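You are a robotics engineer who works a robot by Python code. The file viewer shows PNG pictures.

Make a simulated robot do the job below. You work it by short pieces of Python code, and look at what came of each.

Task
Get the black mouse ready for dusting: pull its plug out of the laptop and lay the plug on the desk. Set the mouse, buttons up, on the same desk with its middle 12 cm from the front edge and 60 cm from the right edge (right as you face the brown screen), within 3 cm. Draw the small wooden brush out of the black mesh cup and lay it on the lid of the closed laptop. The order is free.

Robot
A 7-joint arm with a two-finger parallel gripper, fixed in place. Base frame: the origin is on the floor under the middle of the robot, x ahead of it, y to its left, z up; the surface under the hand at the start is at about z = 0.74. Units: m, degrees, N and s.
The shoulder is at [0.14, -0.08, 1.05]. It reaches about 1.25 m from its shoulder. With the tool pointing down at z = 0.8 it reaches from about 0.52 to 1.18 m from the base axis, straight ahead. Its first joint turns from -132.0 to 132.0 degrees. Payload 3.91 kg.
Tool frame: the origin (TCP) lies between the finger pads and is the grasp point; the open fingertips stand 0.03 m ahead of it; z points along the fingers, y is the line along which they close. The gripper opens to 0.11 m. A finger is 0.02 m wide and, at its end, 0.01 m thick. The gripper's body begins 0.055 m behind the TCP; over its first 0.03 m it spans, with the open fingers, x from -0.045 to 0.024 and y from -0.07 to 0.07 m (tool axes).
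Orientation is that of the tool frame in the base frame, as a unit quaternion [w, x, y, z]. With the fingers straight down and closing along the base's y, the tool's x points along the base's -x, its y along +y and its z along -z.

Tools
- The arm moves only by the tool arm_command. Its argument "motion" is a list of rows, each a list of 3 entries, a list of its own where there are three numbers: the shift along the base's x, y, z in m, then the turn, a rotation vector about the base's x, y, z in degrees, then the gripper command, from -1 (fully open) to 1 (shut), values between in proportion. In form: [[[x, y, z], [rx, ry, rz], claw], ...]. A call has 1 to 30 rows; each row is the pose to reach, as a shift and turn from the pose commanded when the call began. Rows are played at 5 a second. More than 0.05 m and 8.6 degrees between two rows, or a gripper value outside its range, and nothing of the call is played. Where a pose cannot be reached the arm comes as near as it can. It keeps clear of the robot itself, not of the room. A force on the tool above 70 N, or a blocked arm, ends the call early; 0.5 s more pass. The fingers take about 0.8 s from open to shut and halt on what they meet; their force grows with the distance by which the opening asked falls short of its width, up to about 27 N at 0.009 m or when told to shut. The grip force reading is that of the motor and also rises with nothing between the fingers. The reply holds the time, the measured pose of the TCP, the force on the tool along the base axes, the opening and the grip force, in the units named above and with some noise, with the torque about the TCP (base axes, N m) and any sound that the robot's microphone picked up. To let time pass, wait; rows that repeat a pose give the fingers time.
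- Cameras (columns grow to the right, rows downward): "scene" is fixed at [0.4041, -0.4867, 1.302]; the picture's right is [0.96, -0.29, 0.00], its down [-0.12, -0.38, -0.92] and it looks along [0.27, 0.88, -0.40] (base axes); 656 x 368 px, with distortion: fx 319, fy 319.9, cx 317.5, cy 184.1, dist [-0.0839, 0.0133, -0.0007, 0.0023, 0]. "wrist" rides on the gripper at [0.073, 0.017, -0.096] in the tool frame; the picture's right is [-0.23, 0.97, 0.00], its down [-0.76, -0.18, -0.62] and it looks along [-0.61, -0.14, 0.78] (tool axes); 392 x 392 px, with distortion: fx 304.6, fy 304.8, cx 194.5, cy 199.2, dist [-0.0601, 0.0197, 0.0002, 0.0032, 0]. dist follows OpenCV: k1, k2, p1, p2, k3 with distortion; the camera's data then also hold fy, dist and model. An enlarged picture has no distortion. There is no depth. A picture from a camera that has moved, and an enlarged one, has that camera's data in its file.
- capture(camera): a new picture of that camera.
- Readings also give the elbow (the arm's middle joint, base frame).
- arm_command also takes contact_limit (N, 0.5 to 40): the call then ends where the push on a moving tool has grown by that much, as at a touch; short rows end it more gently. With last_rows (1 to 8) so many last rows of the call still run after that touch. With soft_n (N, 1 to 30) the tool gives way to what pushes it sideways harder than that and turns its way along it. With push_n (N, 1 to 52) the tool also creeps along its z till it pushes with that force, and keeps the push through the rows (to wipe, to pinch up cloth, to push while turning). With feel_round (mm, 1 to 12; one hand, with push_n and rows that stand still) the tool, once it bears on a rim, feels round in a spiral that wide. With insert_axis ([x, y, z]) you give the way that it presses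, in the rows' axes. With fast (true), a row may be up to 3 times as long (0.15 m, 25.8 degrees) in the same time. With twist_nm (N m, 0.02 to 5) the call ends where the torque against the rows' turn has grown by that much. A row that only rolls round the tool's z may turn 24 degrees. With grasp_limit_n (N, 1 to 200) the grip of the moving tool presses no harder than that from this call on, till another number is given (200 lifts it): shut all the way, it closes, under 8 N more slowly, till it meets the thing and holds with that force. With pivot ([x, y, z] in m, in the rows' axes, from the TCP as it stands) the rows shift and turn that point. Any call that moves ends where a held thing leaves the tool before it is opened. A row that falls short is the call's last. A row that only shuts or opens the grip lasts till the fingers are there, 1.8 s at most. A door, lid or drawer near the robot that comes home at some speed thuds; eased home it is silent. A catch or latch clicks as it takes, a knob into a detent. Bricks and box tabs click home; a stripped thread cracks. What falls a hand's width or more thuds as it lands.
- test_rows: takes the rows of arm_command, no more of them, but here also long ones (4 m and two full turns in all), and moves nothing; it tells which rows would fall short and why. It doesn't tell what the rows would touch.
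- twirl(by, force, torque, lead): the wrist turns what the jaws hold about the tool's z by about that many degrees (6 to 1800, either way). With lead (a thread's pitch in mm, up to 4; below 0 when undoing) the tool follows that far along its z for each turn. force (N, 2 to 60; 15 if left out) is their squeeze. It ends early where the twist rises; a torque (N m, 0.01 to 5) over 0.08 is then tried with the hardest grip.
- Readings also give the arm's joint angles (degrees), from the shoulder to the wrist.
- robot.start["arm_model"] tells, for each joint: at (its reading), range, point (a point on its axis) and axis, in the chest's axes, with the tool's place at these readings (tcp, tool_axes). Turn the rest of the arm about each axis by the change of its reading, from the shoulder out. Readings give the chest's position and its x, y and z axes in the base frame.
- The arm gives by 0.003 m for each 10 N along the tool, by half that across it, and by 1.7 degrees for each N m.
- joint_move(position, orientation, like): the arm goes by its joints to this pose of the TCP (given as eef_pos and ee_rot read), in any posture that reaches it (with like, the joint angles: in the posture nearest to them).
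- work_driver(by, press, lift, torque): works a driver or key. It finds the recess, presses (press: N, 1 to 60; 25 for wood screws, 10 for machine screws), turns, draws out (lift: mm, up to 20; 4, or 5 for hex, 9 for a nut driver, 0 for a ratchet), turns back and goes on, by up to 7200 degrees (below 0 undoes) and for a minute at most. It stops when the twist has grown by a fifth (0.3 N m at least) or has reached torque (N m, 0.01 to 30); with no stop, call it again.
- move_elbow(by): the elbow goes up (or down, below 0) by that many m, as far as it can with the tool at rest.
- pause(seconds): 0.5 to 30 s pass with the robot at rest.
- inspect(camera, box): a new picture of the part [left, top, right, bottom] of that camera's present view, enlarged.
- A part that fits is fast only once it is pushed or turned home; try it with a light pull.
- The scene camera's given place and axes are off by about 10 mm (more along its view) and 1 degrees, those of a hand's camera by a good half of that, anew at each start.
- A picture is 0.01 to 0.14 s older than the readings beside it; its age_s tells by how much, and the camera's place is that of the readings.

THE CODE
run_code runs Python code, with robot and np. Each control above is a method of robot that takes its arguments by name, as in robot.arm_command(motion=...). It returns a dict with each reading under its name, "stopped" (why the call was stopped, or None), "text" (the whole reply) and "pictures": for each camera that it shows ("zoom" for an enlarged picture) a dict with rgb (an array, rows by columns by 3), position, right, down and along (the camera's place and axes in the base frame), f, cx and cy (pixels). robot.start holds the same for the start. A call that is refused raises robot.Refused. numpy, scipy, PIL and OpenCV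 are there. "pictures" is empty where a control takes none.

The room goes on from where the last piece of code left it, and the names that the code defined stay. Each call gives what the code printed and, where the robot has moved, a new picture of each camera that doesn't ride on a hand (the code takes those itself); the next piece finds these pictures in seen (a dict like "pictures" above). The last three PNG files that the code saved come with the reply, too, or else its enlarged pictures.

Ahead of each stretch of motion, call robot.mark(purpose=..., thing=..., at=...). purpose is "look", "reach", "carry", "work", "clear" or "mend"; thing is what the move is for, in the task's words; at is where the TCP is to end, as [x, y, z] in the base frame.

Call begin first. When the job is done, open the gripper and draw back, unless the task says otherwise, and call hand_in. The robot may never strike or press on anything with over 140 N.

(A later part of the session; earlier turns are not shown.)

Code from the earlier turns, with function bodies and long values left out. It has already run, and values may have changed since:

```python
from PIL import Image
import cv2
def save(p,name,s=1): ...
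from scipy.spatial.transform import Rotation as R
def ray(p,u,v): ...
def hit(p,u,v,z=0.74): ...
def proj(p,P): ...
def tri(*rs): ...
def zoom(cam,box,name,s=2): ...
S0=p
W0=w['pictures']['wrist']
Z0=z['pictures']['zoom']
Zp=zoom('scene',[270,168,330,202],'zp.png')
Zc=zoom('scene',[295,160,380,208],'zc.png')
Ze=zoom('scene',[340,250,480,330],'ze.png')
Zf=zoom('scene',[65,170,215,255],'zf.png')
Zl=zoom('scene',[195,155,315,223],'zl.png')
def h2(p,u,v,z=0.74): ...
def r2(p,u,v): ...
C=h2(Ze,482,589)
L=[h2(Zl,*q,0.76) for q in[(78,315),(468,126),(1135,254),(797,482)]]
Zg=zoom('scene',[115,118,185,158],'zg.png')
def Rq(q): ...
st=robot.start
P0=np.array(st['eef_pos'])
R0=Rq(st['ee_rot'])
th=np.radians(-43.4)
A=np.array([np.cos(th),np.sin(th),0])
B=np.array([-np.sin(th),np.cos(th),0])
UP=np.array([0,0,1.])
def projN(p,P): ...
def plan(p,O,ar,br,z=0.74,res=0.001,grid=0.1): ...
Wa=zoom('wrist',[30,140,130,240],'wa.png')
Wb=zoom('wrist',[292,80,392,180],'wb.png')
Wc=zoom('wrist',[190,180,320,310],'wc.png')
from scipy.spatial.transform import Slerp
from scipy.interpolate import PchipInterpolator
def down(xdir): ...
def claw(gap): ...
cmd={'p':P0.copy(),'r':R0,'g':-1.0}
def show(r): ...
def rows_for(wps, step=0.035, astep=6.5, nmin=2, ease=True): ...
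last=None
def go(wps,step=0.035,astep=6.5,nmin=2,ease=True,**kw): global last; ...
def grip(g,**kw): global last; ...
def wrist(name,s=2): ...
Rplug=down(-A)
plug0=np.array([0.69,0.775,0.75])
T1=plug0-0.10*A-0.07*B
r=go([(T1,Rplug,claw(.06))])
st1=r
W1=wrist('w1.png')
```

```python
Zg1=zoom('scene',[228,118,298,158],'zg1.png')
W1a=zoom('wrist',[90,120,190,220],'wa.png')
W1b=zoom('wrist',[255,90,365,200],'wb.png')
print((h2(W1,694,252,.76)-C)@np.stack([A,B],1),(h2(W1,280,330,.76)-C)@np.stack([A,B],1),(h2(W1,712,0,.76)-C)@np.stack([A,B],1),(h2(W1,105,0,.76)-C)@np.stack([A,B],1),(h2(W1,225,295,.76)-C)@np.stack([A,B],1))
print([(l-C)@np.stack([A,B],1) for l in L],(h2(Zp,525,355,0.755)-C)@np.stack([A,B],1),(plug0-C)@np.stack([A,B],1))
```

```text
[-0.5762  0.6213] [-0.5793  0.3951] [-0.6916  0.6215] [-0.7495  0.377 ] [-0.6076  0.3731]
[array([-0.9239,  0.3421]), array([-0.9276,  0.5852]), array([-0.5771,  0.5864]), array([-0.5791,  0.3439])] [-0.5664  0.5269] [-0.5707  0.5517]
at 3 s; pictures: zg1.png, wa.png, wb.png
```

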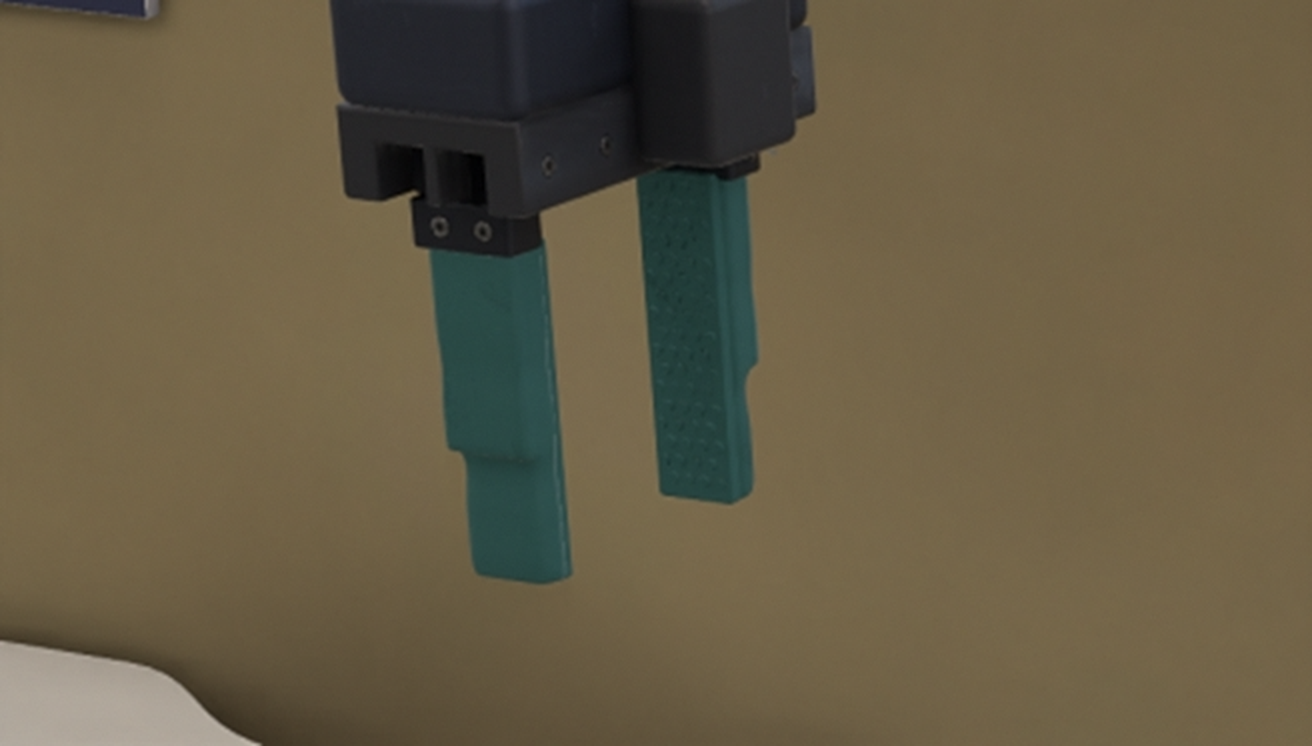

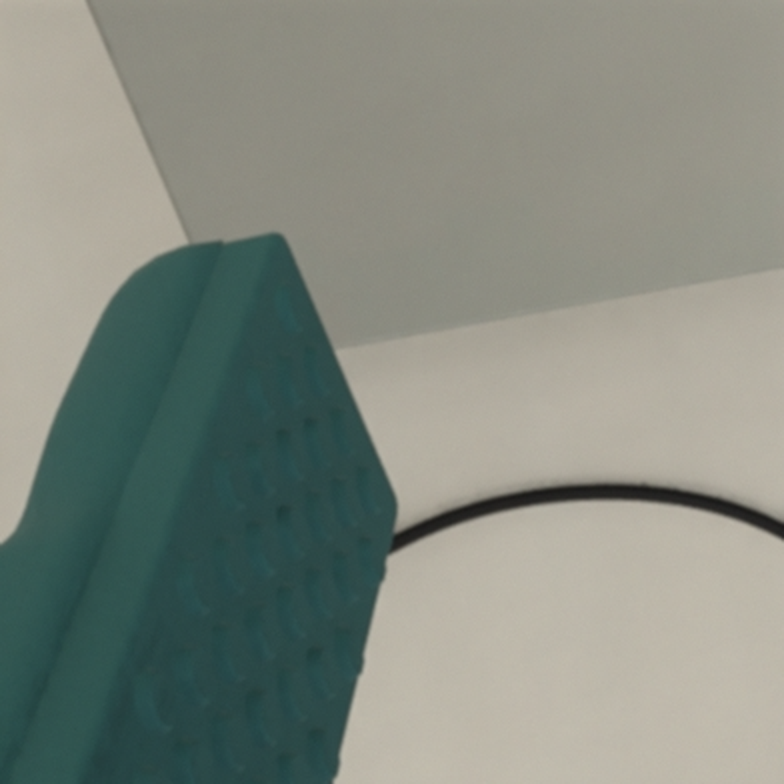

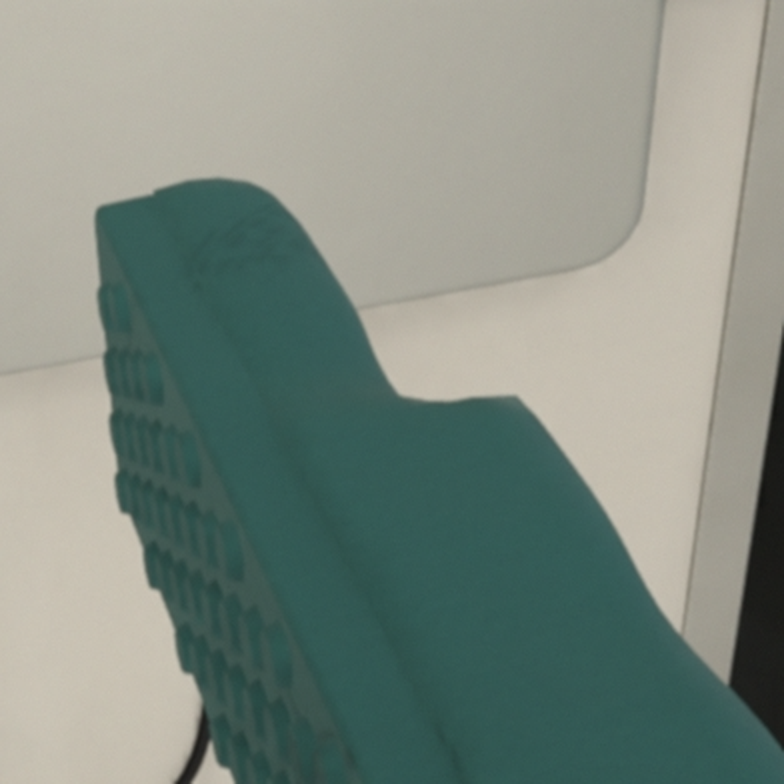

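```python
from scipy.optimize import least_squares
def pose(r): return np.array(r['eef_pos']),Rq(r['ee_rot'])
def camM(p): return np.stack([p['right'],p['down'],p['along']],1)
def orth(M): return R.from_matrix(M).as_matrix()
# nominal wrist cam in tool frame
P1,R1=pose(st1)
Mc=orth(R0.inv().as_matrix()@camM(W0)); tc=R0.inv().apply(W0['position']-P0)
print(Mc,tc,orth(R1.inv().as_matrix()@camM(W1)),R1.inv().apply(W1['position']-P1))
print(W1['position'],W1a['position'],W1b['position'],W1['along'],W1a['along'],W1b['along'])
tc=np.array([0.073,0.017,-0.096])
X={'s':np.zeros(6),'w':np.zeros(6)}
def fix(p,X_=None):
    X_=X_ or X
    x=X_['s'] if np.allclose(p['position'],S0['position'],atol=1e-3) else X_['w']
    M=orth(camM(p)); q=dict(p); q['position']=p['position']+M@x[:3]; M2=M@R.from_rotvec(x[3:]).as_matrix()
    q['right'],q['down'],q['along']=M2.T; return q
def intool(p):
    q=dict(p); q['position']=tc; q['right'],q['down'],q['along']=Mc.T; return q
fw=[(Wa,349,168,1,-.055),(Wa,492,427,-1,-.055),(Wb,306,203,1,.055),(Wb,291,522,-1,.055),(W1a,282,231,1,-.03),(W1a,399,507,-1,-.03),(W1b,95,208,1,.03)]
fs=[(Zg,712,474,1,.055,st),(Zg,826,465,-1,.055,st),(Zg1,660,496,1,.03,st1),(Zg1,735,504,-1,.03,st1),(Zg1,572,576,-1,-.03,st1)]
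lap=[(Zl,100,304,'l'),(Zl,455,135,'l'),(Zl,490,131,'b'),(Zl,1110,250,'b'),(Zl,1120,262,'r'),(Zl,815,470,'r'),(Zl,100,318,'f'),(Zl,770,476,'f'),
(W1a,338,349,'r'),(W1a,784,267,'r'),(W1b,0,374,'r'),(W1b,580,267,'r'),(W1b,664,0,'b'),(W1b,643,205,'b'),(W1,712,0,'b'),(W1a,88,0,'f'),(W1a,190,243,'f'),(W1,105,0,'f'),(Wc,515,400,'r'),(Wc,770,520,'r'),(Wc,510,375,'f'),(Wc,784,135,'f')]
dsk=[(Ze,482,589,'f'),(Ze,0,421,'f'),(Zf,1312,690,'f'),(Zf,600,444,'f'),(Zf,120,275,'f'),(W0,316,0,'f'),(Wa,503,0,'f'),(Wa,393,246,'f'),(Ze,482,589,'r'),(Ze,600,275,'r'),(Ze,700,0,'r'),(Zf,122,260,'l'),(Zf,547,107,'l')]
pts=[([(Z0,374.5,598.5),(Wa,592,602)],0.003)]
extra=lambda v:[]
def res(v):
    X_={'s':v[:6],'w':v[6:12]}; zd,hl,ft,hw,dy=v[12:17]; lc=v[17:19];lt,ll,lw=v[19:22]; dc=v[22:24];dt,dl=v[24:26]
    o=list(v[:6]/[.008,.008,.015,.015,.015,.015])+list(v[6:12]/[.005,.005,.009,.009,.009,.009])+[(zd-.74)/.005,(hl-.02)/.004,(ft-.03)/.003,(hw-.01)/.001,dy/.001]
    for p,u,vv,sx,y in fw:
        oo,d=r2(fix(intool(p),X_),u,vv); o+=list(np.cross(np.array([sx*hw,y+np.sign(y)*dy,ft])-oo,d)/.0003)
    for p,u,vv,sx,y,s_ in fs:
        P_,R_=pose(s_); oo,d=r2(fix(p,X_),u,vv); o+=list(np.cross(P_+R_.apply([sx*hw,y+np.sign(y)*dy,ft])-oo,d)/.001)
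    a=np.array([np.cos(lt),np.sin(lt)]);b=np.array([-a[1],a[0]])
    for p,u,vv,k in lap:
        q=h2(fix(p,X_),u,vv,zd+hl)[:2]-lc; o.append({'r':q@a,'l':q@a+ll,'f':q@b,'b':q@b-lw}[k]/.0015)
    a=np.array([np.cos(dt),np.sin(dt)]);b=np.array([-a[1],a[0]])
    for p,u,vv,k in dsk:
        q=h2(fix(p,X_),u,vv,zd)[:2]-dc; o.append({'r':q@a,'l':q@a+dl,'f':q@b}[k]/.0015)
    for obs,h in pts:
        rs=[r2(fix(p,X_),u,vv) for p,u,vv in obs]; P_,_=tri(*rs)
        if h is not None: P_[2]=zd+h
        for oo,d in rs: o+=list(np.cross(P_-oo,d)/.001)
    return np.array(o+extra(v))
v=np.r_[np.zeros(12),.74,.02,.03,.01,0,.55,.65,th,.35,.245,C[0],C[1],th,1.3]
def fit():
    global v
    s=least_squares(res,v,x_scale=0.01,loss='soft_l1',f_scale=2); v=s.x; X['s']=v[:6];X['w']=v[6:12]
    sd=np.sqrt(np.diag(np.linalg.inv(s.jac.T@s.jac)))
    print('scene',v[:3],np.degrees(v[3:6]),'wrist',v[6:9],np.degrees(v[9:12]));print('zd,hl,ft,hw,dy',v[12:17],sd[12:17]);print('lap',v[17:22],np.degrees(v[19]),sd[17:22],'desk',v[22:],np.degrees(v[24]),sd[22:]);print(np.round(s.fun,1))
fit()
print(h2(fix(Zp),525,355,v[12]+.014))
```

```text
[[-0.2267 -0.7616 -0.6071]
 [ 0.974  -0.1774 -0.1411]
 [-0.0002 -0.6233  0.782 ]] [ 0.0731  0.0177 -0.0951] [[-0.226  -0.7626 -0.6062]
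 [ 0.9741 -0.1784 -0.1389]
 [-0.0022 -0.6219  0.7831]] [ 0.0718  0.0176 -0.0947]
[0.5277 0.8558 1.0536] [0.5277 0.8558 1.0536] [0.5277 0.8558 1.0536] [ 0.3406 -0.522  -0.782 ] [ 0.3406 -0.522  -0.782 ] [ 0.3406 -0.522  -0.782 ]
scene [-0.0035 -0.0047  0.0112] [0.0011 0.73   0.9005] wrist [-0.0019  0.0008  0.0126] [ 0.3886 -0.149   0.179 ]
zd,hl,ft,hw,dy [0.7415 0.0156 0.0302 0.0097 0.0008] [0.0026 0.0013 0.0024 0.0001 0.0003]
lap [ 0.5587  0.6515 -0.7855  0.3543  0.2407] -45.00309105455984 [0.0011 0.001  0.0045 0.0025 0.0011] desk [ 0.7275 -0.0123 -0.7832  1.345 ] -44.872989257475254 [0.0035 0.002  0.0038 0.0082]
[-0.4 -0.6  0.7  0.   0.8  1.  -0.4  0.2  1.4  0.8 -0.3  0.3  0.3 -1.1
  0.1 -0.3  0.8 -0.2  0.1 -0.   0.1 -0.4 -0.2  0.  -0.   0.   0.2  0.9
 -0.2  0.1 -0.1  0.   0.2 -0.3  0.  -0.2 -0.1 -0.1  0.   0.1  0.3 -0.1
  0.   0.1 -0.2  0.1  0.2  0.1 -0.2 -0.6  0.2 -0.   0.1  0.4 -0.4  0.6
 -0.3 -0.2  0.1 -0.1 -1.   0.1  0.1 -0.1 -0.2 -0.   0.  -0.3  0.1  0.
  0.   0.2 -0.1  0.1  0.8 -0.1 -0.2  0.4 -0.5 -0.  -0.1  0.2  0.3 -0.1
  0.2 -0.1 -0.3  0.3  1.1 -0.6 -0.8 -0.3  0.6 -0.6]
[0.6937 0.7637 0.7555]
at 3 s; pictures: none, as the robot has not moved
```

```python
th=np.radians(-45); A=np.array([np.cos(th),np.sin(th),0]); B=np.array([-np.sin(th),np.cos(th),0])
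Rplug=down(-A)
T2=np.array([0.696,0.767,0.825])
robot.mark(purpose='reach',thing="the mouse's plug",at=T2.tolist())
st2=go([(T2-0.02*A-0.01*B+[0,0,.04],Rplug,claw(.045)),(T2,Rplug,claw(.04))])
W2=wrist('w2.png')
W2a=zoom('wrist',[140,90,270,220],'wa.png')
Zg2=zoom('scene',[266,160,326,194],'zg2.png')
```

```text
6 rows
{'stopped': None, 'time_s': 4.9, 'eef_pos': [0.6951, 0.7665, 0.8237], 'ee_rot': [-0.003, 0.382, 0.924, 0.001], 'ft_force': [0.5, 0.0, -0.4], 'torque': [0.0, 0.0, 0.0], 'finger_gap': 0.0399, 'grip_force': 0.1, 'joint angles': [-58.2, 73.0, -4.8, 38.0, 5.2, 69.1, 99.9]}
at 5 s; pictures: scene, w2.png, wa.png, zg2.png
```

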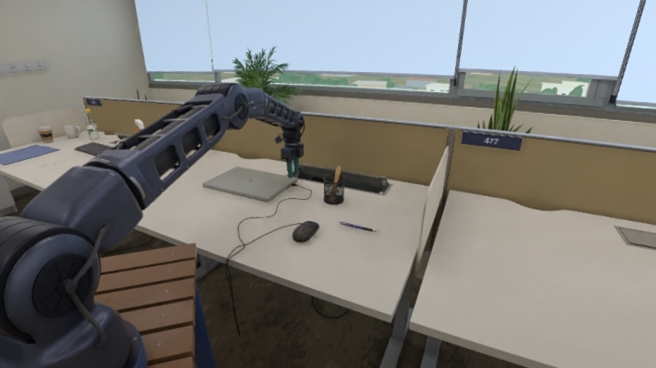

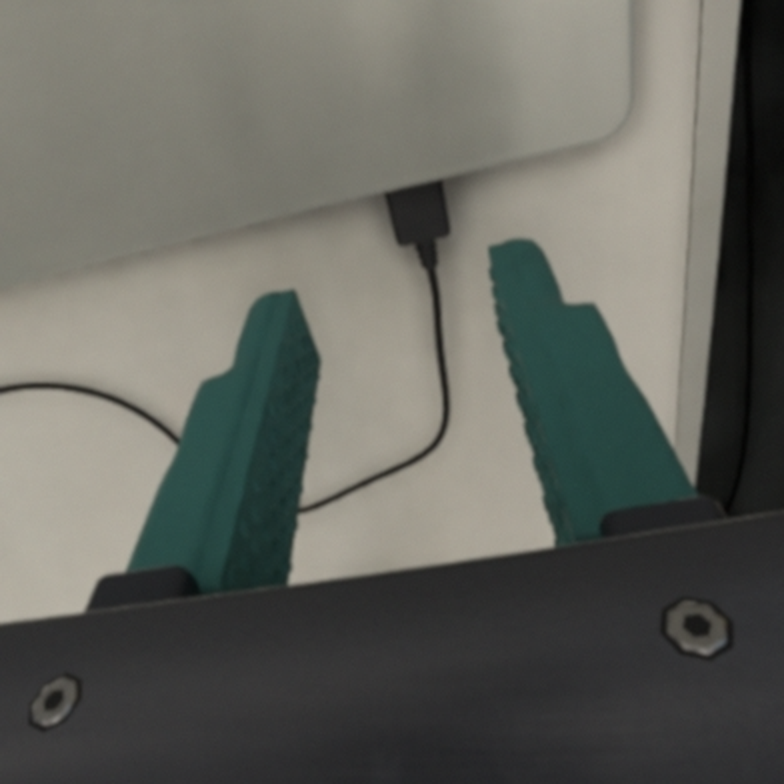

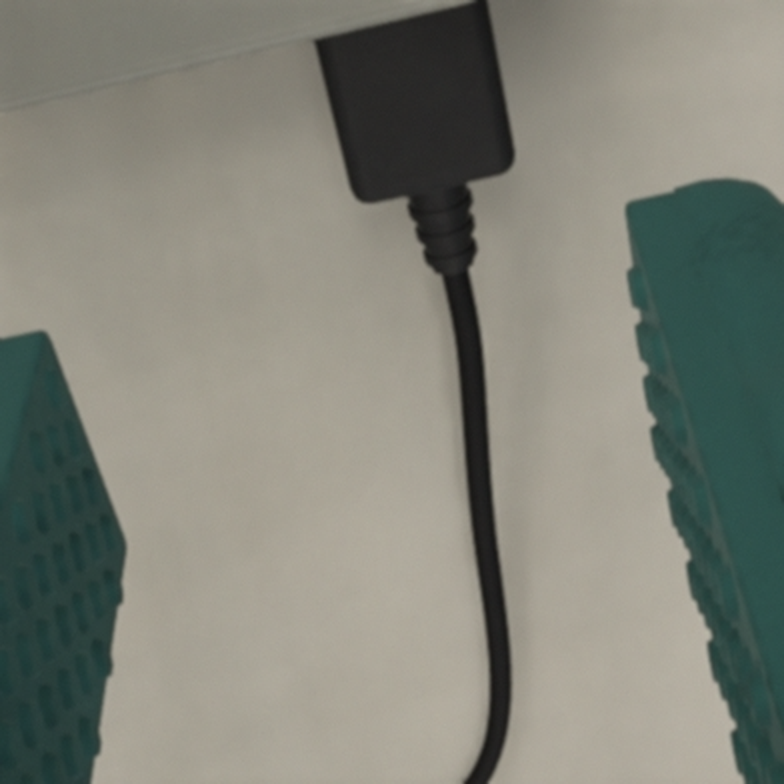

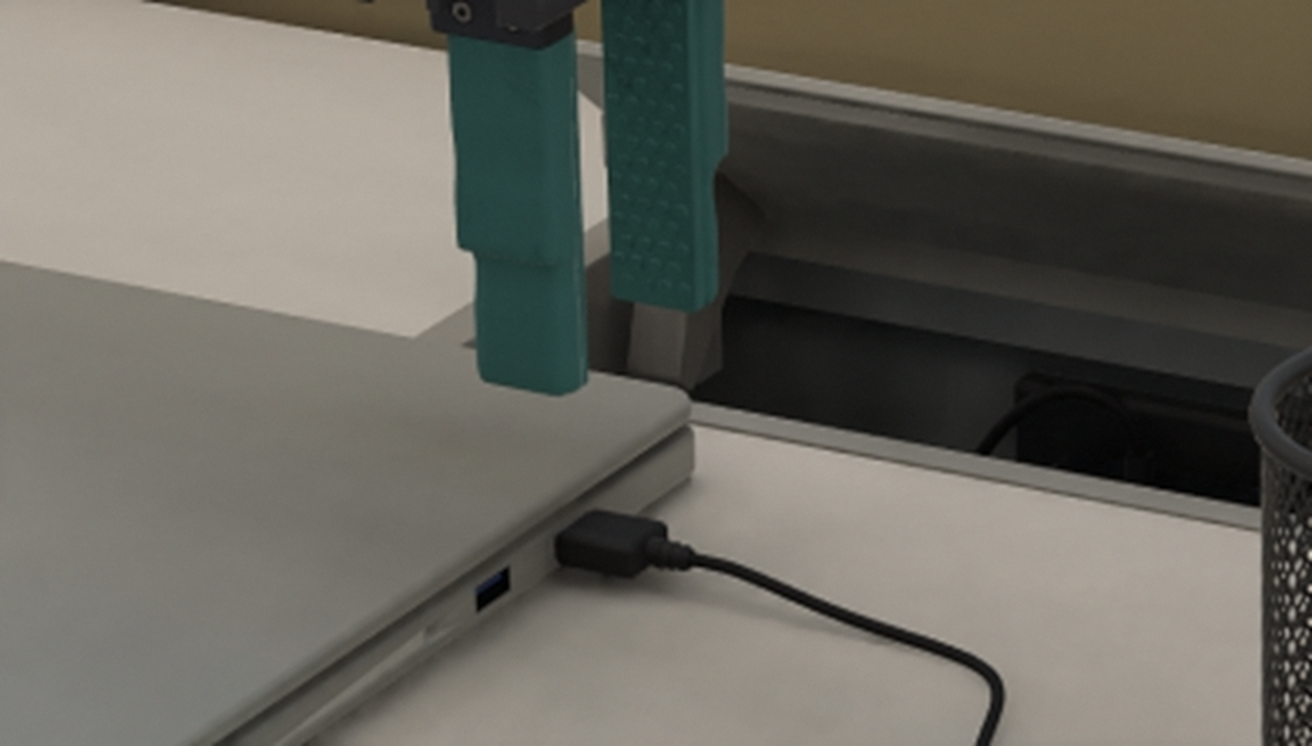

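```python
fw+=[(W2a,46,329,1,-.02),(W2a,127,547,-1,-.02),(W2a,625,204,1,.02)]
fs+=[(Zg2,613,298,1,.02,st2),(Zg2,697,313,-1,.02,st2),(Zg2,588,385,-1,-.02,st2)]
lap+=[(W2a,0,108,'r'),(W2a,316,40,'r'),(W2a,480,1,'r'),(W2,600,139,'r'),(W2,0,293,'r'),(W2,631,0,'b'),(W2,630,100,'b')]
pts+=[([(Zg2,692,558),(W2a,454,270)],None)]
fit()
E,e=tri(r2(fix(Zg2),692,558),r2(fix(W2a),454,270));print('relief end',E,e)
AB=np.stack([A,B,UP],1)
def ab(P): return np.array(P)@AB
print('E',ab(E),'tcp',ab(st2['eef_pos']))
for q in[(316,40),(355,203),(516,170),(487,0)]: print(ab(h2(fix(W2a),*q,E[2]+.003)))
for q in[(0,108),(480,1)]: print('lid edge',ab(h2(fix(W2a),*q,v[12]+v[13])))
def hitplane(r_,n,c):
    o,d=r_; return o+d*(c-o@n)/(d@n)
for q in[(556,538),(556,565),(628,578),(628,548)]: print('plug front face',ab(hitplane(r2(fix(Zg2),*q),B,E@B-.008)))
```

```text
scene [-0.0025 -0.0051  0.0083] [-0.0404  0.7352  0.8946] wrist [-0.0016  0.0008  0.0125] [ 0.3596 -0.2606  0.1768]
zd,hl,ft,hw,dy [0.741  0.0157 0.0302 0.0097 0.0008] [0.0025 0.0012 0.0024 0.0001 0.0002]
lap [ 0.559   0.6507 -0.7852  0.3544  0.2408] -44.98621546581006 [0.001  0.0008 0.0042 0.0022 0.001 ] desk [ 0.7287 -0.0141 -0.7829  1.3471] -44.85647725581027 [0.0033 0.0017 0.0036 0.0074]
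[-0.3 -0.6  0.6 -0.   0.9  1.  -0.3  0.2  1.4  0.7 -0.5  0.3  0.2 -1.1
  0.1 -0.3  0.8 -0.2  0.2  0.   0.2 -0.3 -0.1  0.  -0.   0.   0.2  0.9
 -0.2  0.  -0.  -0.   0.2 -0.2  0.  -0.2 -0.1 -0.1 -0.   0.1  0.   0.
 -0.1 -0.   0.  -0.2  0.  -0.   0.1  0.6 -0.2  0.1  0.3 -0.5 -0.1 -0.4
 -0.2 -0.3 -1.2 -0.1 -0.1 -0.5  0.3  0.1  0.3  0.5 -0.   0.3  0.4  0.1
  0.5  0.3 -0.3  0.6 -0.1  0.   0.2 -0.1 -0.9 -0.3 -0.3 -0.5 -0.5  0.1
  0.1 -0.1 -0.  -0.1  0.   0.3  0.   0.2  1.  -0.1  0.3  0.3 -0.5  1.2
 -0.1 -0.4 -0.1 -0.2  0.4 -0.6 -0.1  0.2  0.2  0.2 -0.2  0.2 -0.  -0.4
  0.4  1.2 -0.5 -0.8 -0.3  0.5 -0.6 -0.1  0.2  0.3 -0.1 -0.3  0.1]
relief end [0.7105 0.762  0.7468] [0.0003427823821616286, 0.0003427823821615009]
E [-0.0364  1.0413  0.7468] tcp [-0.0505  1.0335  0.8237]
[-0.0621  1.0339  0.7498]
[-0.0464  1.0339  0.7498]
[-0.0461  1.0491  0.7498]
[-0.0621  1.0493  0.7498]
lid edge [-0.065   1.0065  0.7567]
lid edge [-0.0645  1.0486  0.7567]
plug front face [-0.0636  1.0333  0.7491]
plug front face [-0.0638  1.0333  0.7431]
plug front face [-0.047   1.0333  0.7435]
plug front face [-0.0467  1.0333  0.7501]
at 5 s; pictures: none, as the robot has not moved
```

```python
def P_(a,b,z): return a*A+b*B+z*UP
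G=P_(-0.0515,1.0420,0.7735)
robot.mark(purpose='reach',thing="the mouse's plug",at=G.tolist())
r=go([(G+[0,0,.024],None,None),(G,None,claw(.034))],step=.012,contact_limit=5)
if not r['stopped']:
    r=grip(1.0)
W3=wrist('w3.png')
Zg3=zoom('scene',[266,165,326,199],'zg3.png')
print(ab(r['eef_pos']))
```

```text
5 rows
{'stopped': None, 'time_s': 7.8, 'eef_pos': [0.6997, 0.7721, 0.773], 'ee_rot': [-0.002, 0.382, 0.924, 0.001], 'ft_force': [0.4, 0.0, -0.2], 'torque': [-0.03, 0.03, -0.06], 'finger_gap': 0.033, 'grip_force': 0.2, 'joint angles': [-58.0, 78.0, -4.8, 33.5, 5.3, 68.5, 100.1]}
{'stopped': None, 'time_s': 8.6, 'eef_pos': [0.6996, 0.7719, 0.7728], 'ee_rot': [-0.002, 0.382, 0.924, 0.001], 'ft_force': [-1.0, -1.4, 0.8], 'torque': [0.02, 0.02, 0.01], 'finger_gap': 0.0148, 'grip_force': 27.4, 'joint angles': [-58.0, 78.0, -4.8, 33.5, 5.3, 68.5, 100.1]}
['mean force: [-0.49, -0.57, 0.23]']
[-0.0511  1.0405  0.7728]
at 9 s; pictures: scene, w3.png, zg3.png
```

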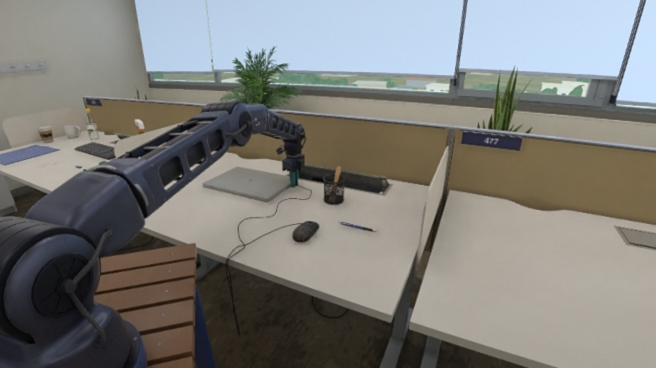

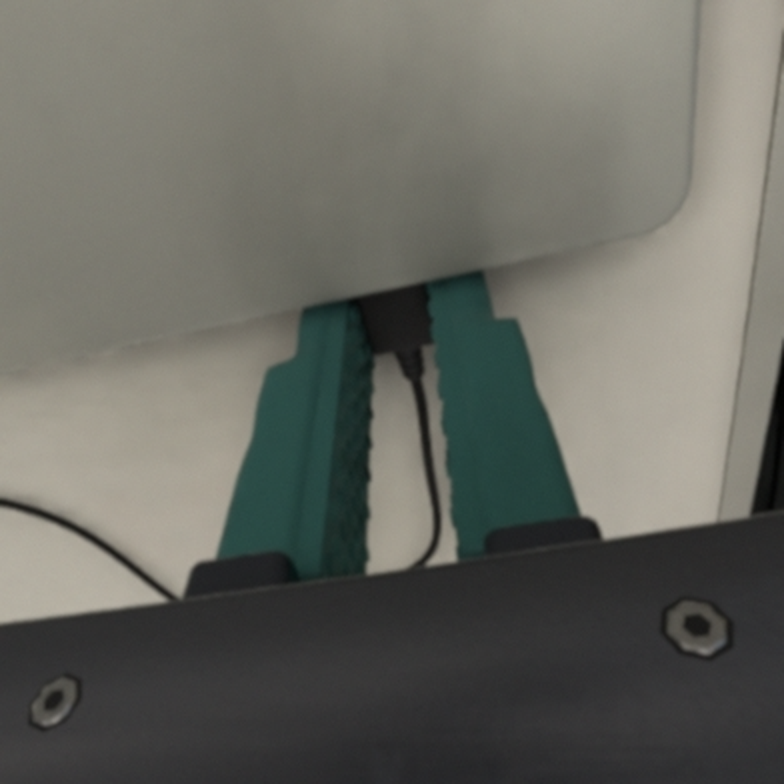

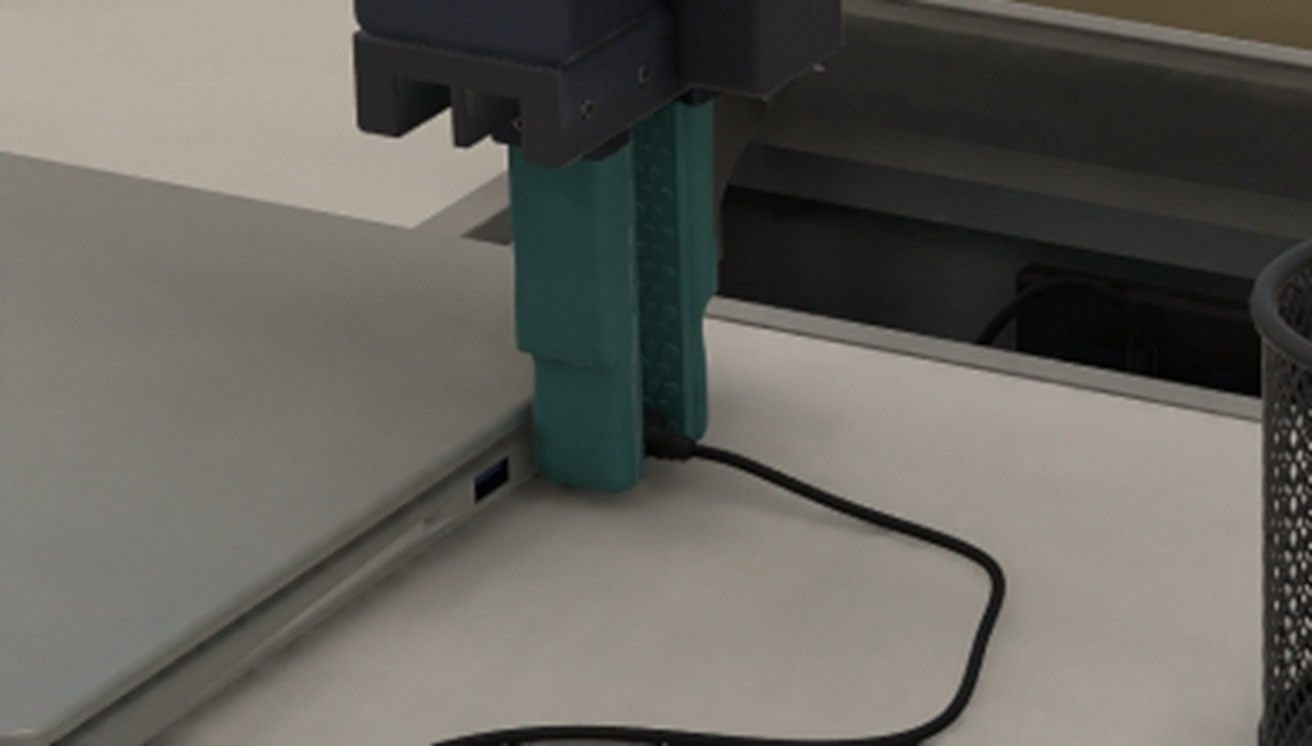

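```python
T=G+0.024*A
robot.mark(purpose='work',thing="the mouse's plug",at=T.tolist())
r=go([(T,None,None)],step=.004)
W4=wrist('w4.png')
Zg4=zoom('scene',[266,165,326,199],'zg4.png')
print(ab(r['eef_pos']))
```

```text
7 rows
{'stopped': None, 'time_s': 10.4, 'eef_pos': [0.7159, 0.7555, 0.7719], 'ee_rot': [-0.002, 0.382, 0.924, 0.001], 'ft_force': [0.8, 0.7, -0.4], 'torque': [0.0, 0.0, 0.04], 'finger_gap': 0.0148, 'grip_force': 26.8, 'joint angles': [-56.7, 77.0, -4.8, 35.7, 5.3, 67.3, 98.6]}
['heard: pop']
[-0.028   1.0404  0.7719]
at 10 s; pictures: scene, w4.png, zg4.png
```

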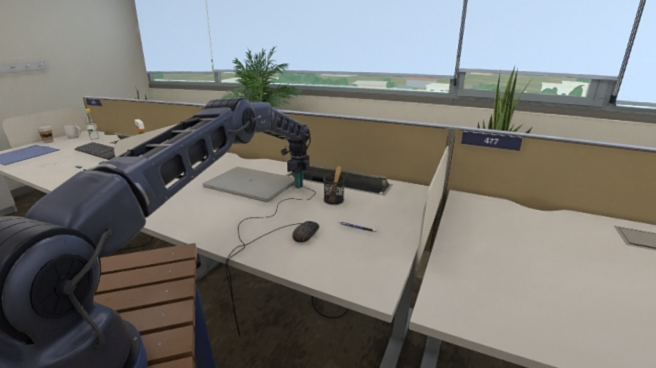

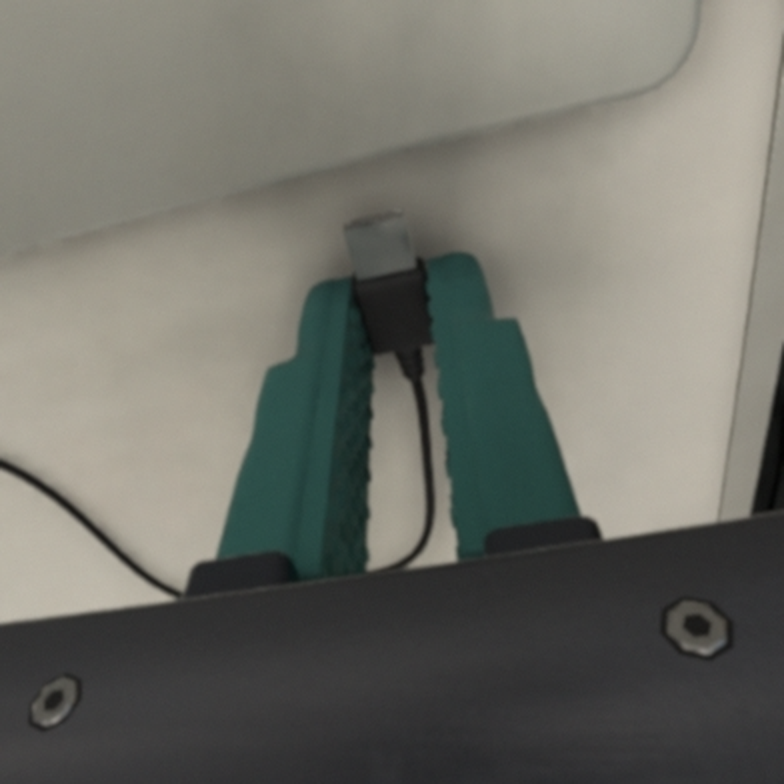

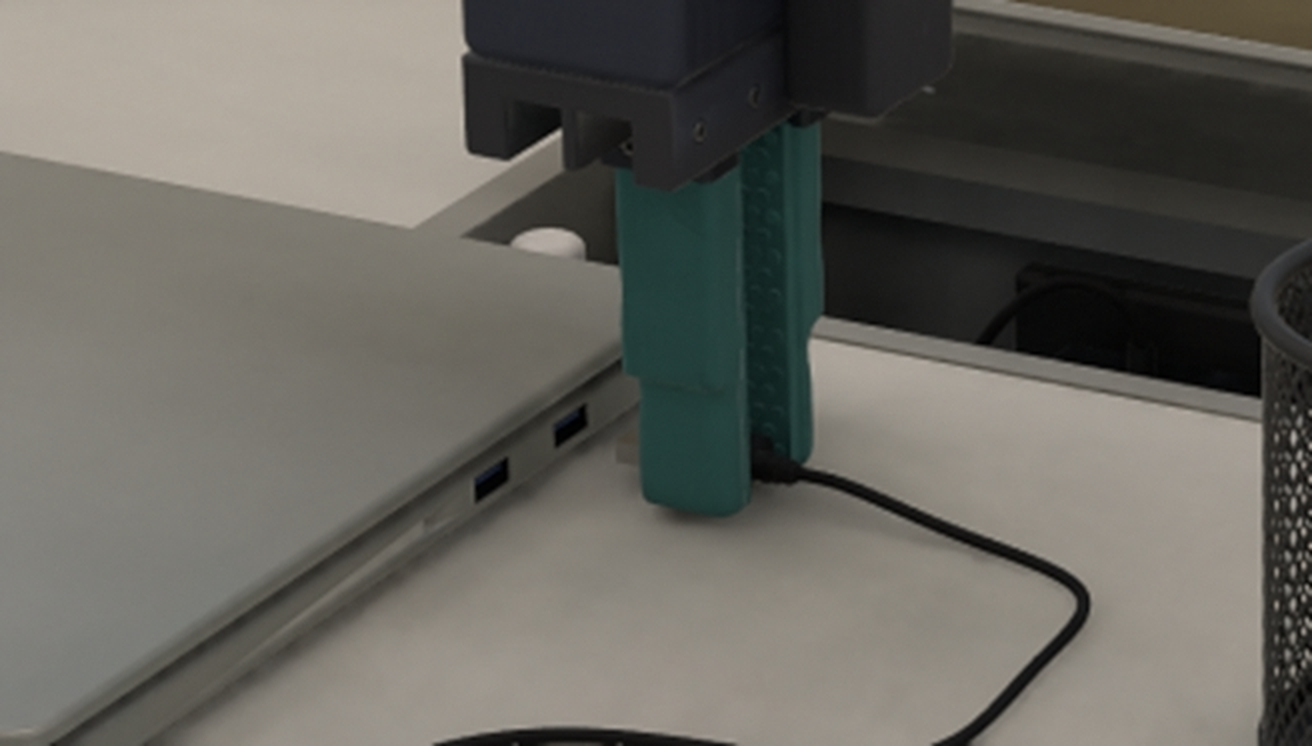

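```python
T=P_(0.012,1.040,0.7735)
robot.mark(purpose='carry',thing="the mouse's plug",at=(T-[0,0,.004]).tolist())
r=go([(P_(-0.005,1.041,0.780),None,None),(T+[0,0,.002],None,None)],step=.012)
r=go([(T-[0,0,.008],None,None)],step=.002,ease=False,contact_limit=3)
print(ab(r['eef_pos']))
Zg5=zoom('scene',[280,170,340,204],'zg5.png')
```

```text
4 rows
{'stopped': None, 'time_s': 11.7, 'eef_pos': [0.7436, 0.7253, 0.7747], 'ee_rot': [-0.003, 0.382, 0.924, 0.001], 'ft_force': [0.5, 0.8, -0.7], 'torque': [-0.03, -0.02, 0.0], 'finger_gap': 0.0148, 'grip_force': 26.9, 'joint angles': [-54.6, 75.0, -4.7, 39.6, 5.3, 65.4, 96.2]}
6 rows
{'stopped': "stopped in row 5: the force on the tool changed by as much as was asked; the commanded pose now lies on the row's line, as far along as the tool got", 'time_s': 13.2, 'eef_pos': [0.7448, 0.7261, 0.7706], 'ee_rot': [-0.002, 0.382, 0.924, 0.001], 'ft_force': [0.1, 0.1, 1.1], 'torque': [0.0, 0.01, -0.01], 'finger_gap': 0.0148, 'grip_force': 26.4, 'joint angles': [-54.6, 75.5, -4.8, 39.2, 5.3, 65.4, 96.2]}
["stopped in row 5: the force on the tool changed by as much as was asked; the commanded pose now lies on the row's line, as far along as the tool got"]
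[0.0132 1.0401 0.7706]
at 13 s; pictures: scene, zg5.png
```

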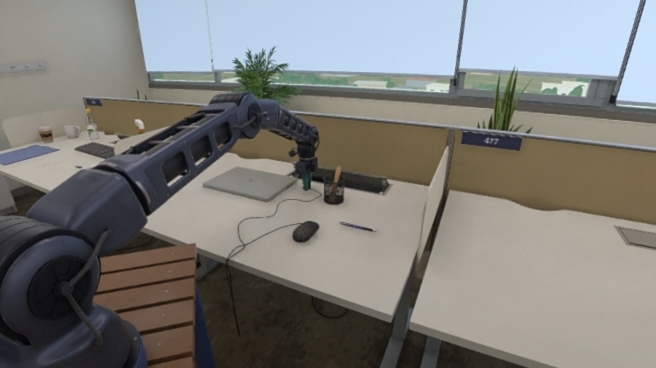

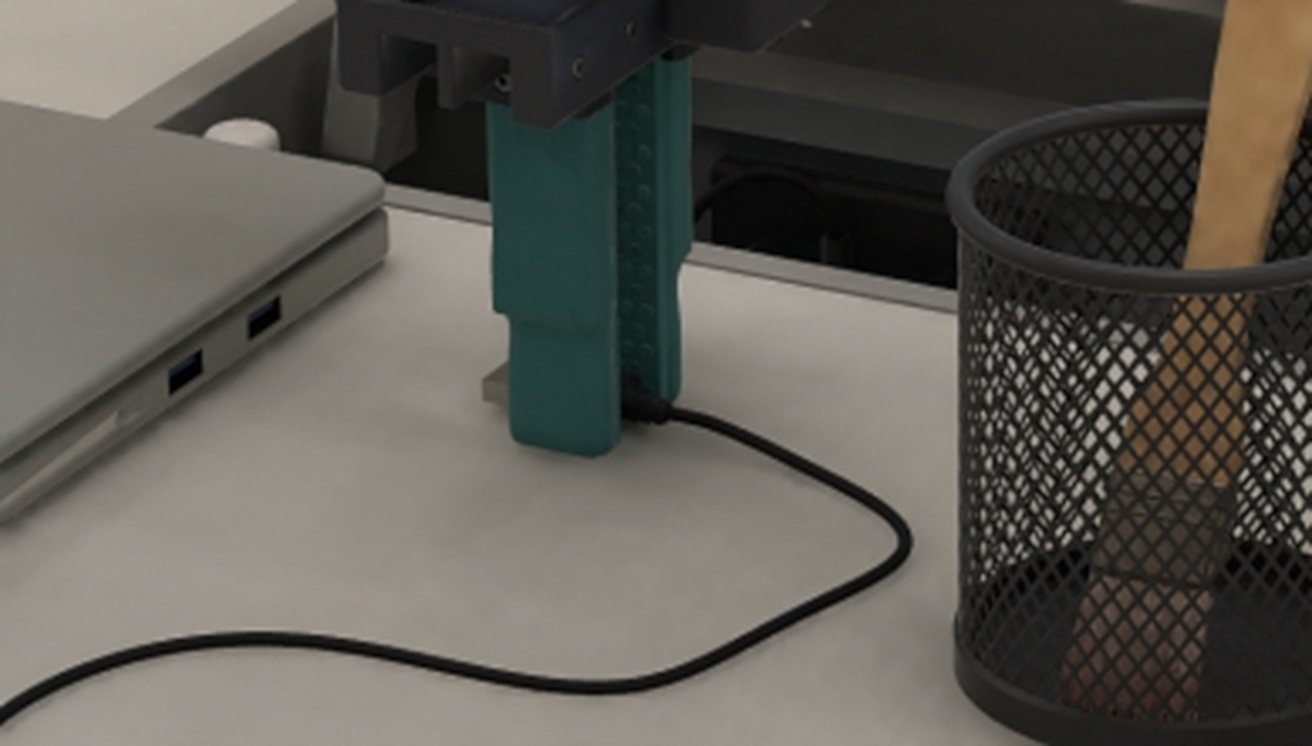

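```python
extra=lambda v:[(v[12]+v[14]-0.7706)/.0005]
fit()
W5=wrist('w5.png')
W5a=zoom('wrist',[130,200,270,340],'wa.png')
Zb=zoom('scene',[300,162,376,207],'zb.png')
Zc_=fix(Zc)
def circ(p,px,zs):
    for z in zs:
        Q=np.array([ab(h2(p,*q,z))[:2] for q in px])
        s=least_squares(lambda c:np.linalg.norm(Q-c[:2],axis=1)-c[2],np.r_[Q.mean(0),.04]); print(z,s.x,np.abs(s.fun).max())
circ(Zc_,[(441,632),(470,667),(530,688),(600,694),(670,686),(730,661),(753,630)],[.7405])
circ(Zc_,[(445,295),(475,262),(530,241),(600,232),(700,246),(745,272),(759,297),(725,332),(660,349),(600,352),(530,346),(470,325)],[.825,.83,.835,.84])
for q in[(515,655),(610,665)]: print('bristle',ab(h2(Zc_,*q,.748)))
o,d=r2(Zc_,678,103)
for z in(.87,.88,.89,.90): print(ab(hitplane((o,d),UP,z)))
```

```text
scene [-0.0014 -0.0048  0.0079] [-0.0281  0.695   0.8951] wrist [-0.0017  0.0009  0.0124] [ 0.3721 -0.2349  0.1877]
zd,hl,ft,hw,dy [0.7406 0.0161 0.03   0.0097 0.0008] [0.0024 0.0007 0.0023 0.0001 0.0002]
lap [ 0.5591  0.6507 -0.7851  0.3548  0.2408] -44.98139072735984 [0.001  0.0008 0.0042 0.0021 0.001 ] desk [ 0.7293 -0.0142 -0.7826  1.3494] -44.83793390470538 [0.003  0.0017 0.0035 0.0054]
[-0.2 -0.6  0.5 -0.   0.8  1.  -0.3  0.2  1.4  0.7 -0.5  0.4  0.1 -1.
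  0.  -0.3  0.8 -0.3  0.3  0.   0.1 -0.3 -0.1  0.  -0.1  0.   0.2  0.9
 -0.2  0.  -0.  -0.   0.2 -0.2  0.  -0.2 -0.1 -0.1 -0.   0.1  0.   0.
 -0.1 -0.  -0.  -0.3  0.  -0.   0.2  0.7 -0.2  0.1  0.4 -0.5 -0.1 -0.4
 -0.2 -0.3 -1.2 -0.1 -0.2 -0.6  0.3  0.1  0.3  0.4 -0.   0.2  0.3  0.1
  0.5  0.4 -0.4  0.7 -0.1 -0.   0.2 -0.2 -1.  -0.3 -0.3 -0.4 -0.5  0.1
  0.1 -0.1 -0.  -0.1  0.   0.2 -0.   0.3  1.  -0.1  0.3  0.3 -0.4  1.2
 -0.2 -0.4 -0.1 -0.2  0.4 -0.5 -0.1  0.1  0.2  0.2 -0.1  0.2 -0.1 -0.4
  0.4  1.4 -0.6 -0.8 -0.4  0.4 -0.6 -0.1  0.2  0.3 -0.1 -0.3  0.1  0.2]
0.7405 [0.1588 0.9896 0.0405] 0.0005111944861893591
0.825 [0.1519 1.0078 0.0398] 0.0015067049685163758
0.83 [0.1569 0.9968 0.0394] 0.0014909550326883056
0.835 [0.1618 0.9857 0.039 ] 0.0014752050969632988
0.84 [0.1668 0.9746 0.0386] 0.0014594551611550322
bristle [0.1546 0.9503 0.748 ]
bristle [0.1784 0.9556 0.748 ]
[0.1618 1.0311 0.87  ]
[0.1725 1.0061 0.88  ]
[0.1831 0.9811 0.89  ]
[0.1938 0.9562 0.9   ]
at 13 s; pictures: w5.png, wa.png, zb.png
```

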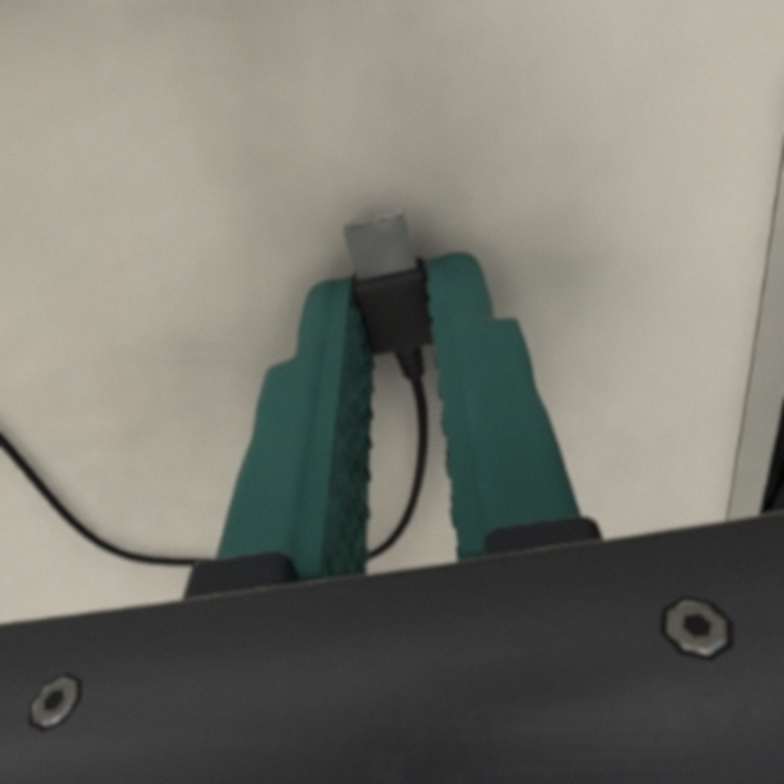

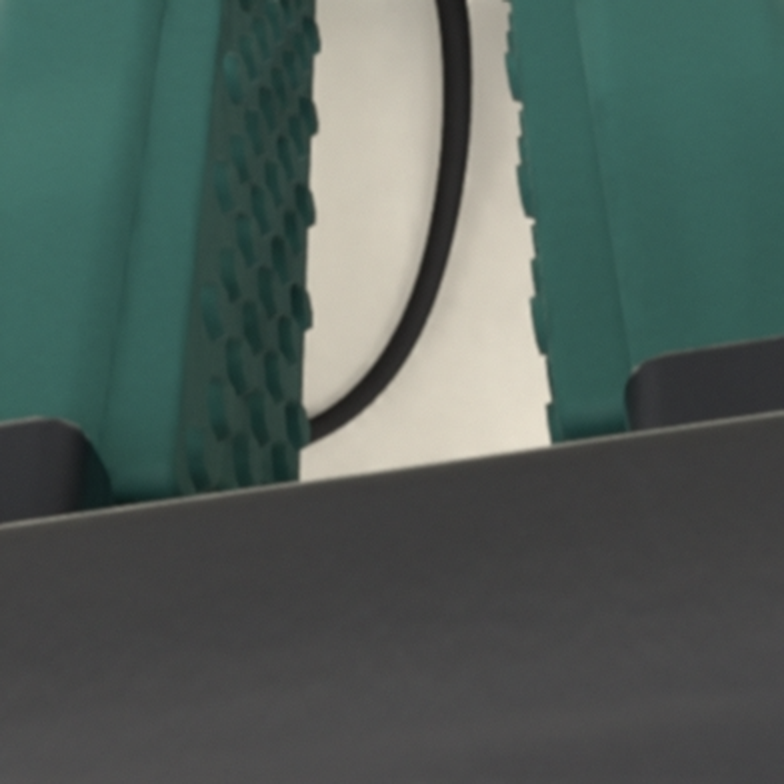

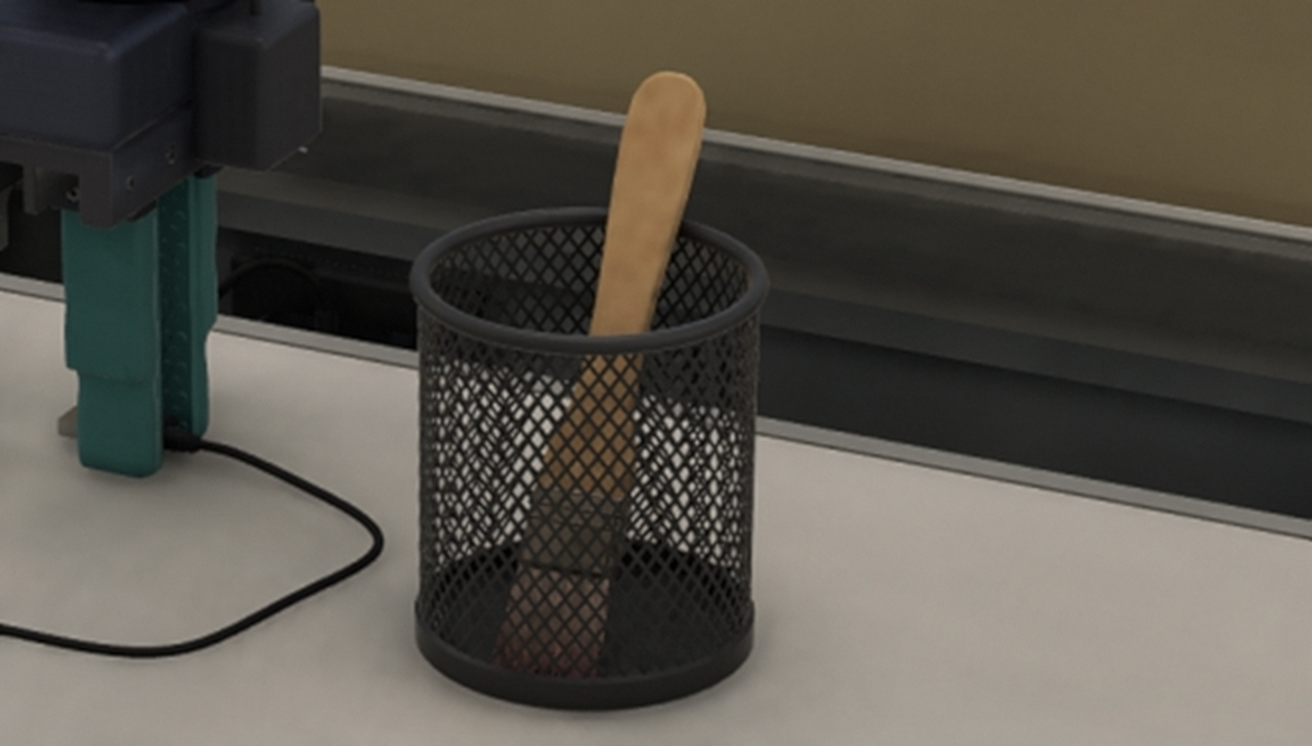

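```python
def tilt(phi,yaw=0): return R.from_rotvec(np.radians(yaw)*UP)*R.from_rotvec(np.radians(phi)*A)*down(-B)
print(ab(tilt(45).apply([0,0,1])),ab(tilt(45).apply([1,0,0])),ab(tilt(45).apply([0,1,0])))
def wcam(P,Rr):
    q=dict(W0); q['position']=P+Rr.apply(tc); q['right'],q['down'],q['along']=(Rr.as_matrix()@Mc).T; return fix(q)
top=P_(0.159,1.037,0.868); bot=P_(0.162,0.962,0.744)
Rg=tilt(42)
gp=top+(bot-top)/np.linalg.norm(bot-top)*0.016
Gb=gp-Rg.apply([0,0,.025]); pre=Gb-Rg.apply([0,0,.06]); print(ab(Gb),ab(pre))
sl=Slerp([0,1],R.concatenate([Rplug,Rg]))
for f_,P in[(0.15,P_(0.04,1.0,.92)),(0.25,P_(0.06,.99,.92)),(0.3,P_(0.07,.98,.93)),(0.35,P_(0.08,.98,.93))]:
    c=wcam(P,sl(f_)); print(f_,proj(c,top)*2,proj(c,bot)*2)
def test(wps):
    rows=[[(np.array(p_)-cmd['p']).tolist(),np.degrees((r_*cmd['r'].inv()).as_rotvec()).tolist(),0] for p_,r_ in wps]
    print(robot.test_rows(motion=rows)['text'])
test([(P_(0.06,.99,.92),sl(.25)),(pre,Rg),(Gb,Rg),(Gb+[0,0,.13],tilt(55)),(P_(-.2,1.03,.79),tilt(-17))])
```

```text
[ 0.      0.7071 -0.7071] [-0.     -0.7071 -0.7071] [-1.  0. -0.]
[0.1593 1.012  0.8729] [0.1593 0.9718 0.9175]
0.15 [480.6874 527.1457] [290.6502 346.4267]
0.25 [458.8981 482.9893] [253.277  285.5695]
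0.3 [458.8994 439.8136] [249.3519 241.6716]
0.35 [443.1292 417.8671] [227.275  205.6852]
would fall short: row 5 (row 5: the arm is stretched; short by 0.071 m and 13.0 degrees; no clear posture reaches the last pose from here)
at 13 s; pictures: scene
```

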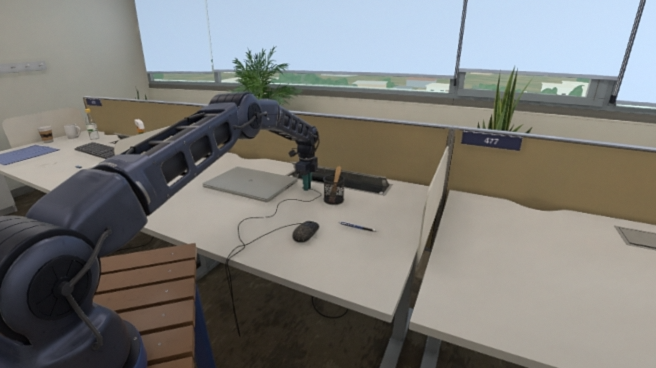

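```python
Rg=tilt(50); Gb=gp-Rg.apply([0,0,.025]); pre=Gb-Rg.apply([0,0,.06]); sl=Slerp([0,1],R.concatenate([Rplug,Rg]));print(ab(Gb),ab(pre))
for yaw,P in[(0,P_(-.15,1.02,.787)),(-45,P_(-.16,1.0,.787)),(-60,P_(-.16,0.99,.787)),(-90,P_(-.16,.96,.787))]:
    test([(P_(0.06,.99,.92),sl(.25)),(pre,Rg),(Gb,Rg),(Gb+[0,.03,.13],tilt(50)),(P,tilt(-9,yaw))])
for f_,P in[(0.25,P_(0.06,.99,.92)),(0.3,P_(0.07,.98,.93)),(0.3,P_(0.07,.97,.92)),(0.35,P_(0.08,.97,.92))]:
    c=wcam(P,sl(f_)); print(f_,proj(c,top)*2,proj(c,bot)*2)
```

```text
[0.1593 1.0096 0.8704] [0.1593 0.9636 0.9089]
would fall short: row 5 (row 5: the arm is stretched; short by 0.014 m and 2.0 degrees; no clear posture reaches the last pose from here; it does with the tool turned by [30.0, 0.0, -3.0] degrees about the base axes)
every row is in reach
every row is in reach
every row is in reach
0.25 [455.1515 472.9854] [243.071  278.0145]
0.3 [453.4572 427.6499] [236.0605 231.4292]
0.3 [485.5274 448.1212] [258.5073 244.9943]
0.35 [468.8919 425.9387] [234.4769 208.5171]
at 13 s; pictures: scene
```

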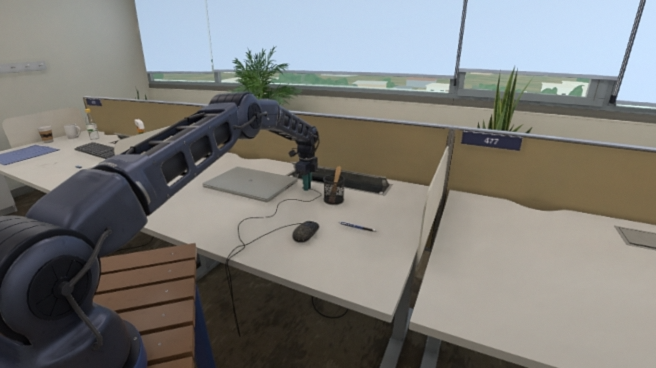

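```python
Tm=P_(0.07,.98,.92)
robot.mark(purpose='clear',thing="the mouse's plug",at=Tm.tolist())
r=grip(claw(.034))
st6=go([(P_(0.013,1.038,.82),None,claw(.038)),(P_(0.03,1.015,.885),sl(.1),claw(.048)),(Tm,sl(.3),claw(.048))],step=.028)
W6=wrist('w6.png')
W6a=zoom('wrist',[110,100,270,260],'wa.png')
Z6=zoom('scene',[215,160,375,250],'z6.png')
```

```text
{'stopped': None, 'time_s': 13.9, 'eef_pos': [0.7448, 0.7261, 0.7706], 'ee_rot': [-0.002, 0.382, 0.924, 0.001], 'ft_force': [-0.6, 0.4, 0.6], 'torque': [0.01, -0.03, -0.01], 'finger_gap': 0.0338, 'grip_force': 0.3, 'joint angles': [-54.6, 75.5, -4.8, 39.2, 5.3, 65.4, 96.3]}
['mean force: [0.1, 0.1, 1.0]']
8 rows
{'stopped': None, 'time_s': 16.0, 'eef_pos': [0.7416, 0.6451, 0.9191], 'ee_rot': [0.131, 0.169, 0.975, 0.053], 'ft_force': [-0.6, -0.4, 0.9], 'torque': [0.01, 0.01, 0.0], 'finger_gap': 0.0489, 'grip_force': 0.0, 'joint angles': [-56.7, 52.1, -7.5, 71.0, -6.6, 44.9, 76.5]}
at 16 s; pictures: scene, w6.png, wa.png, z6.png
```

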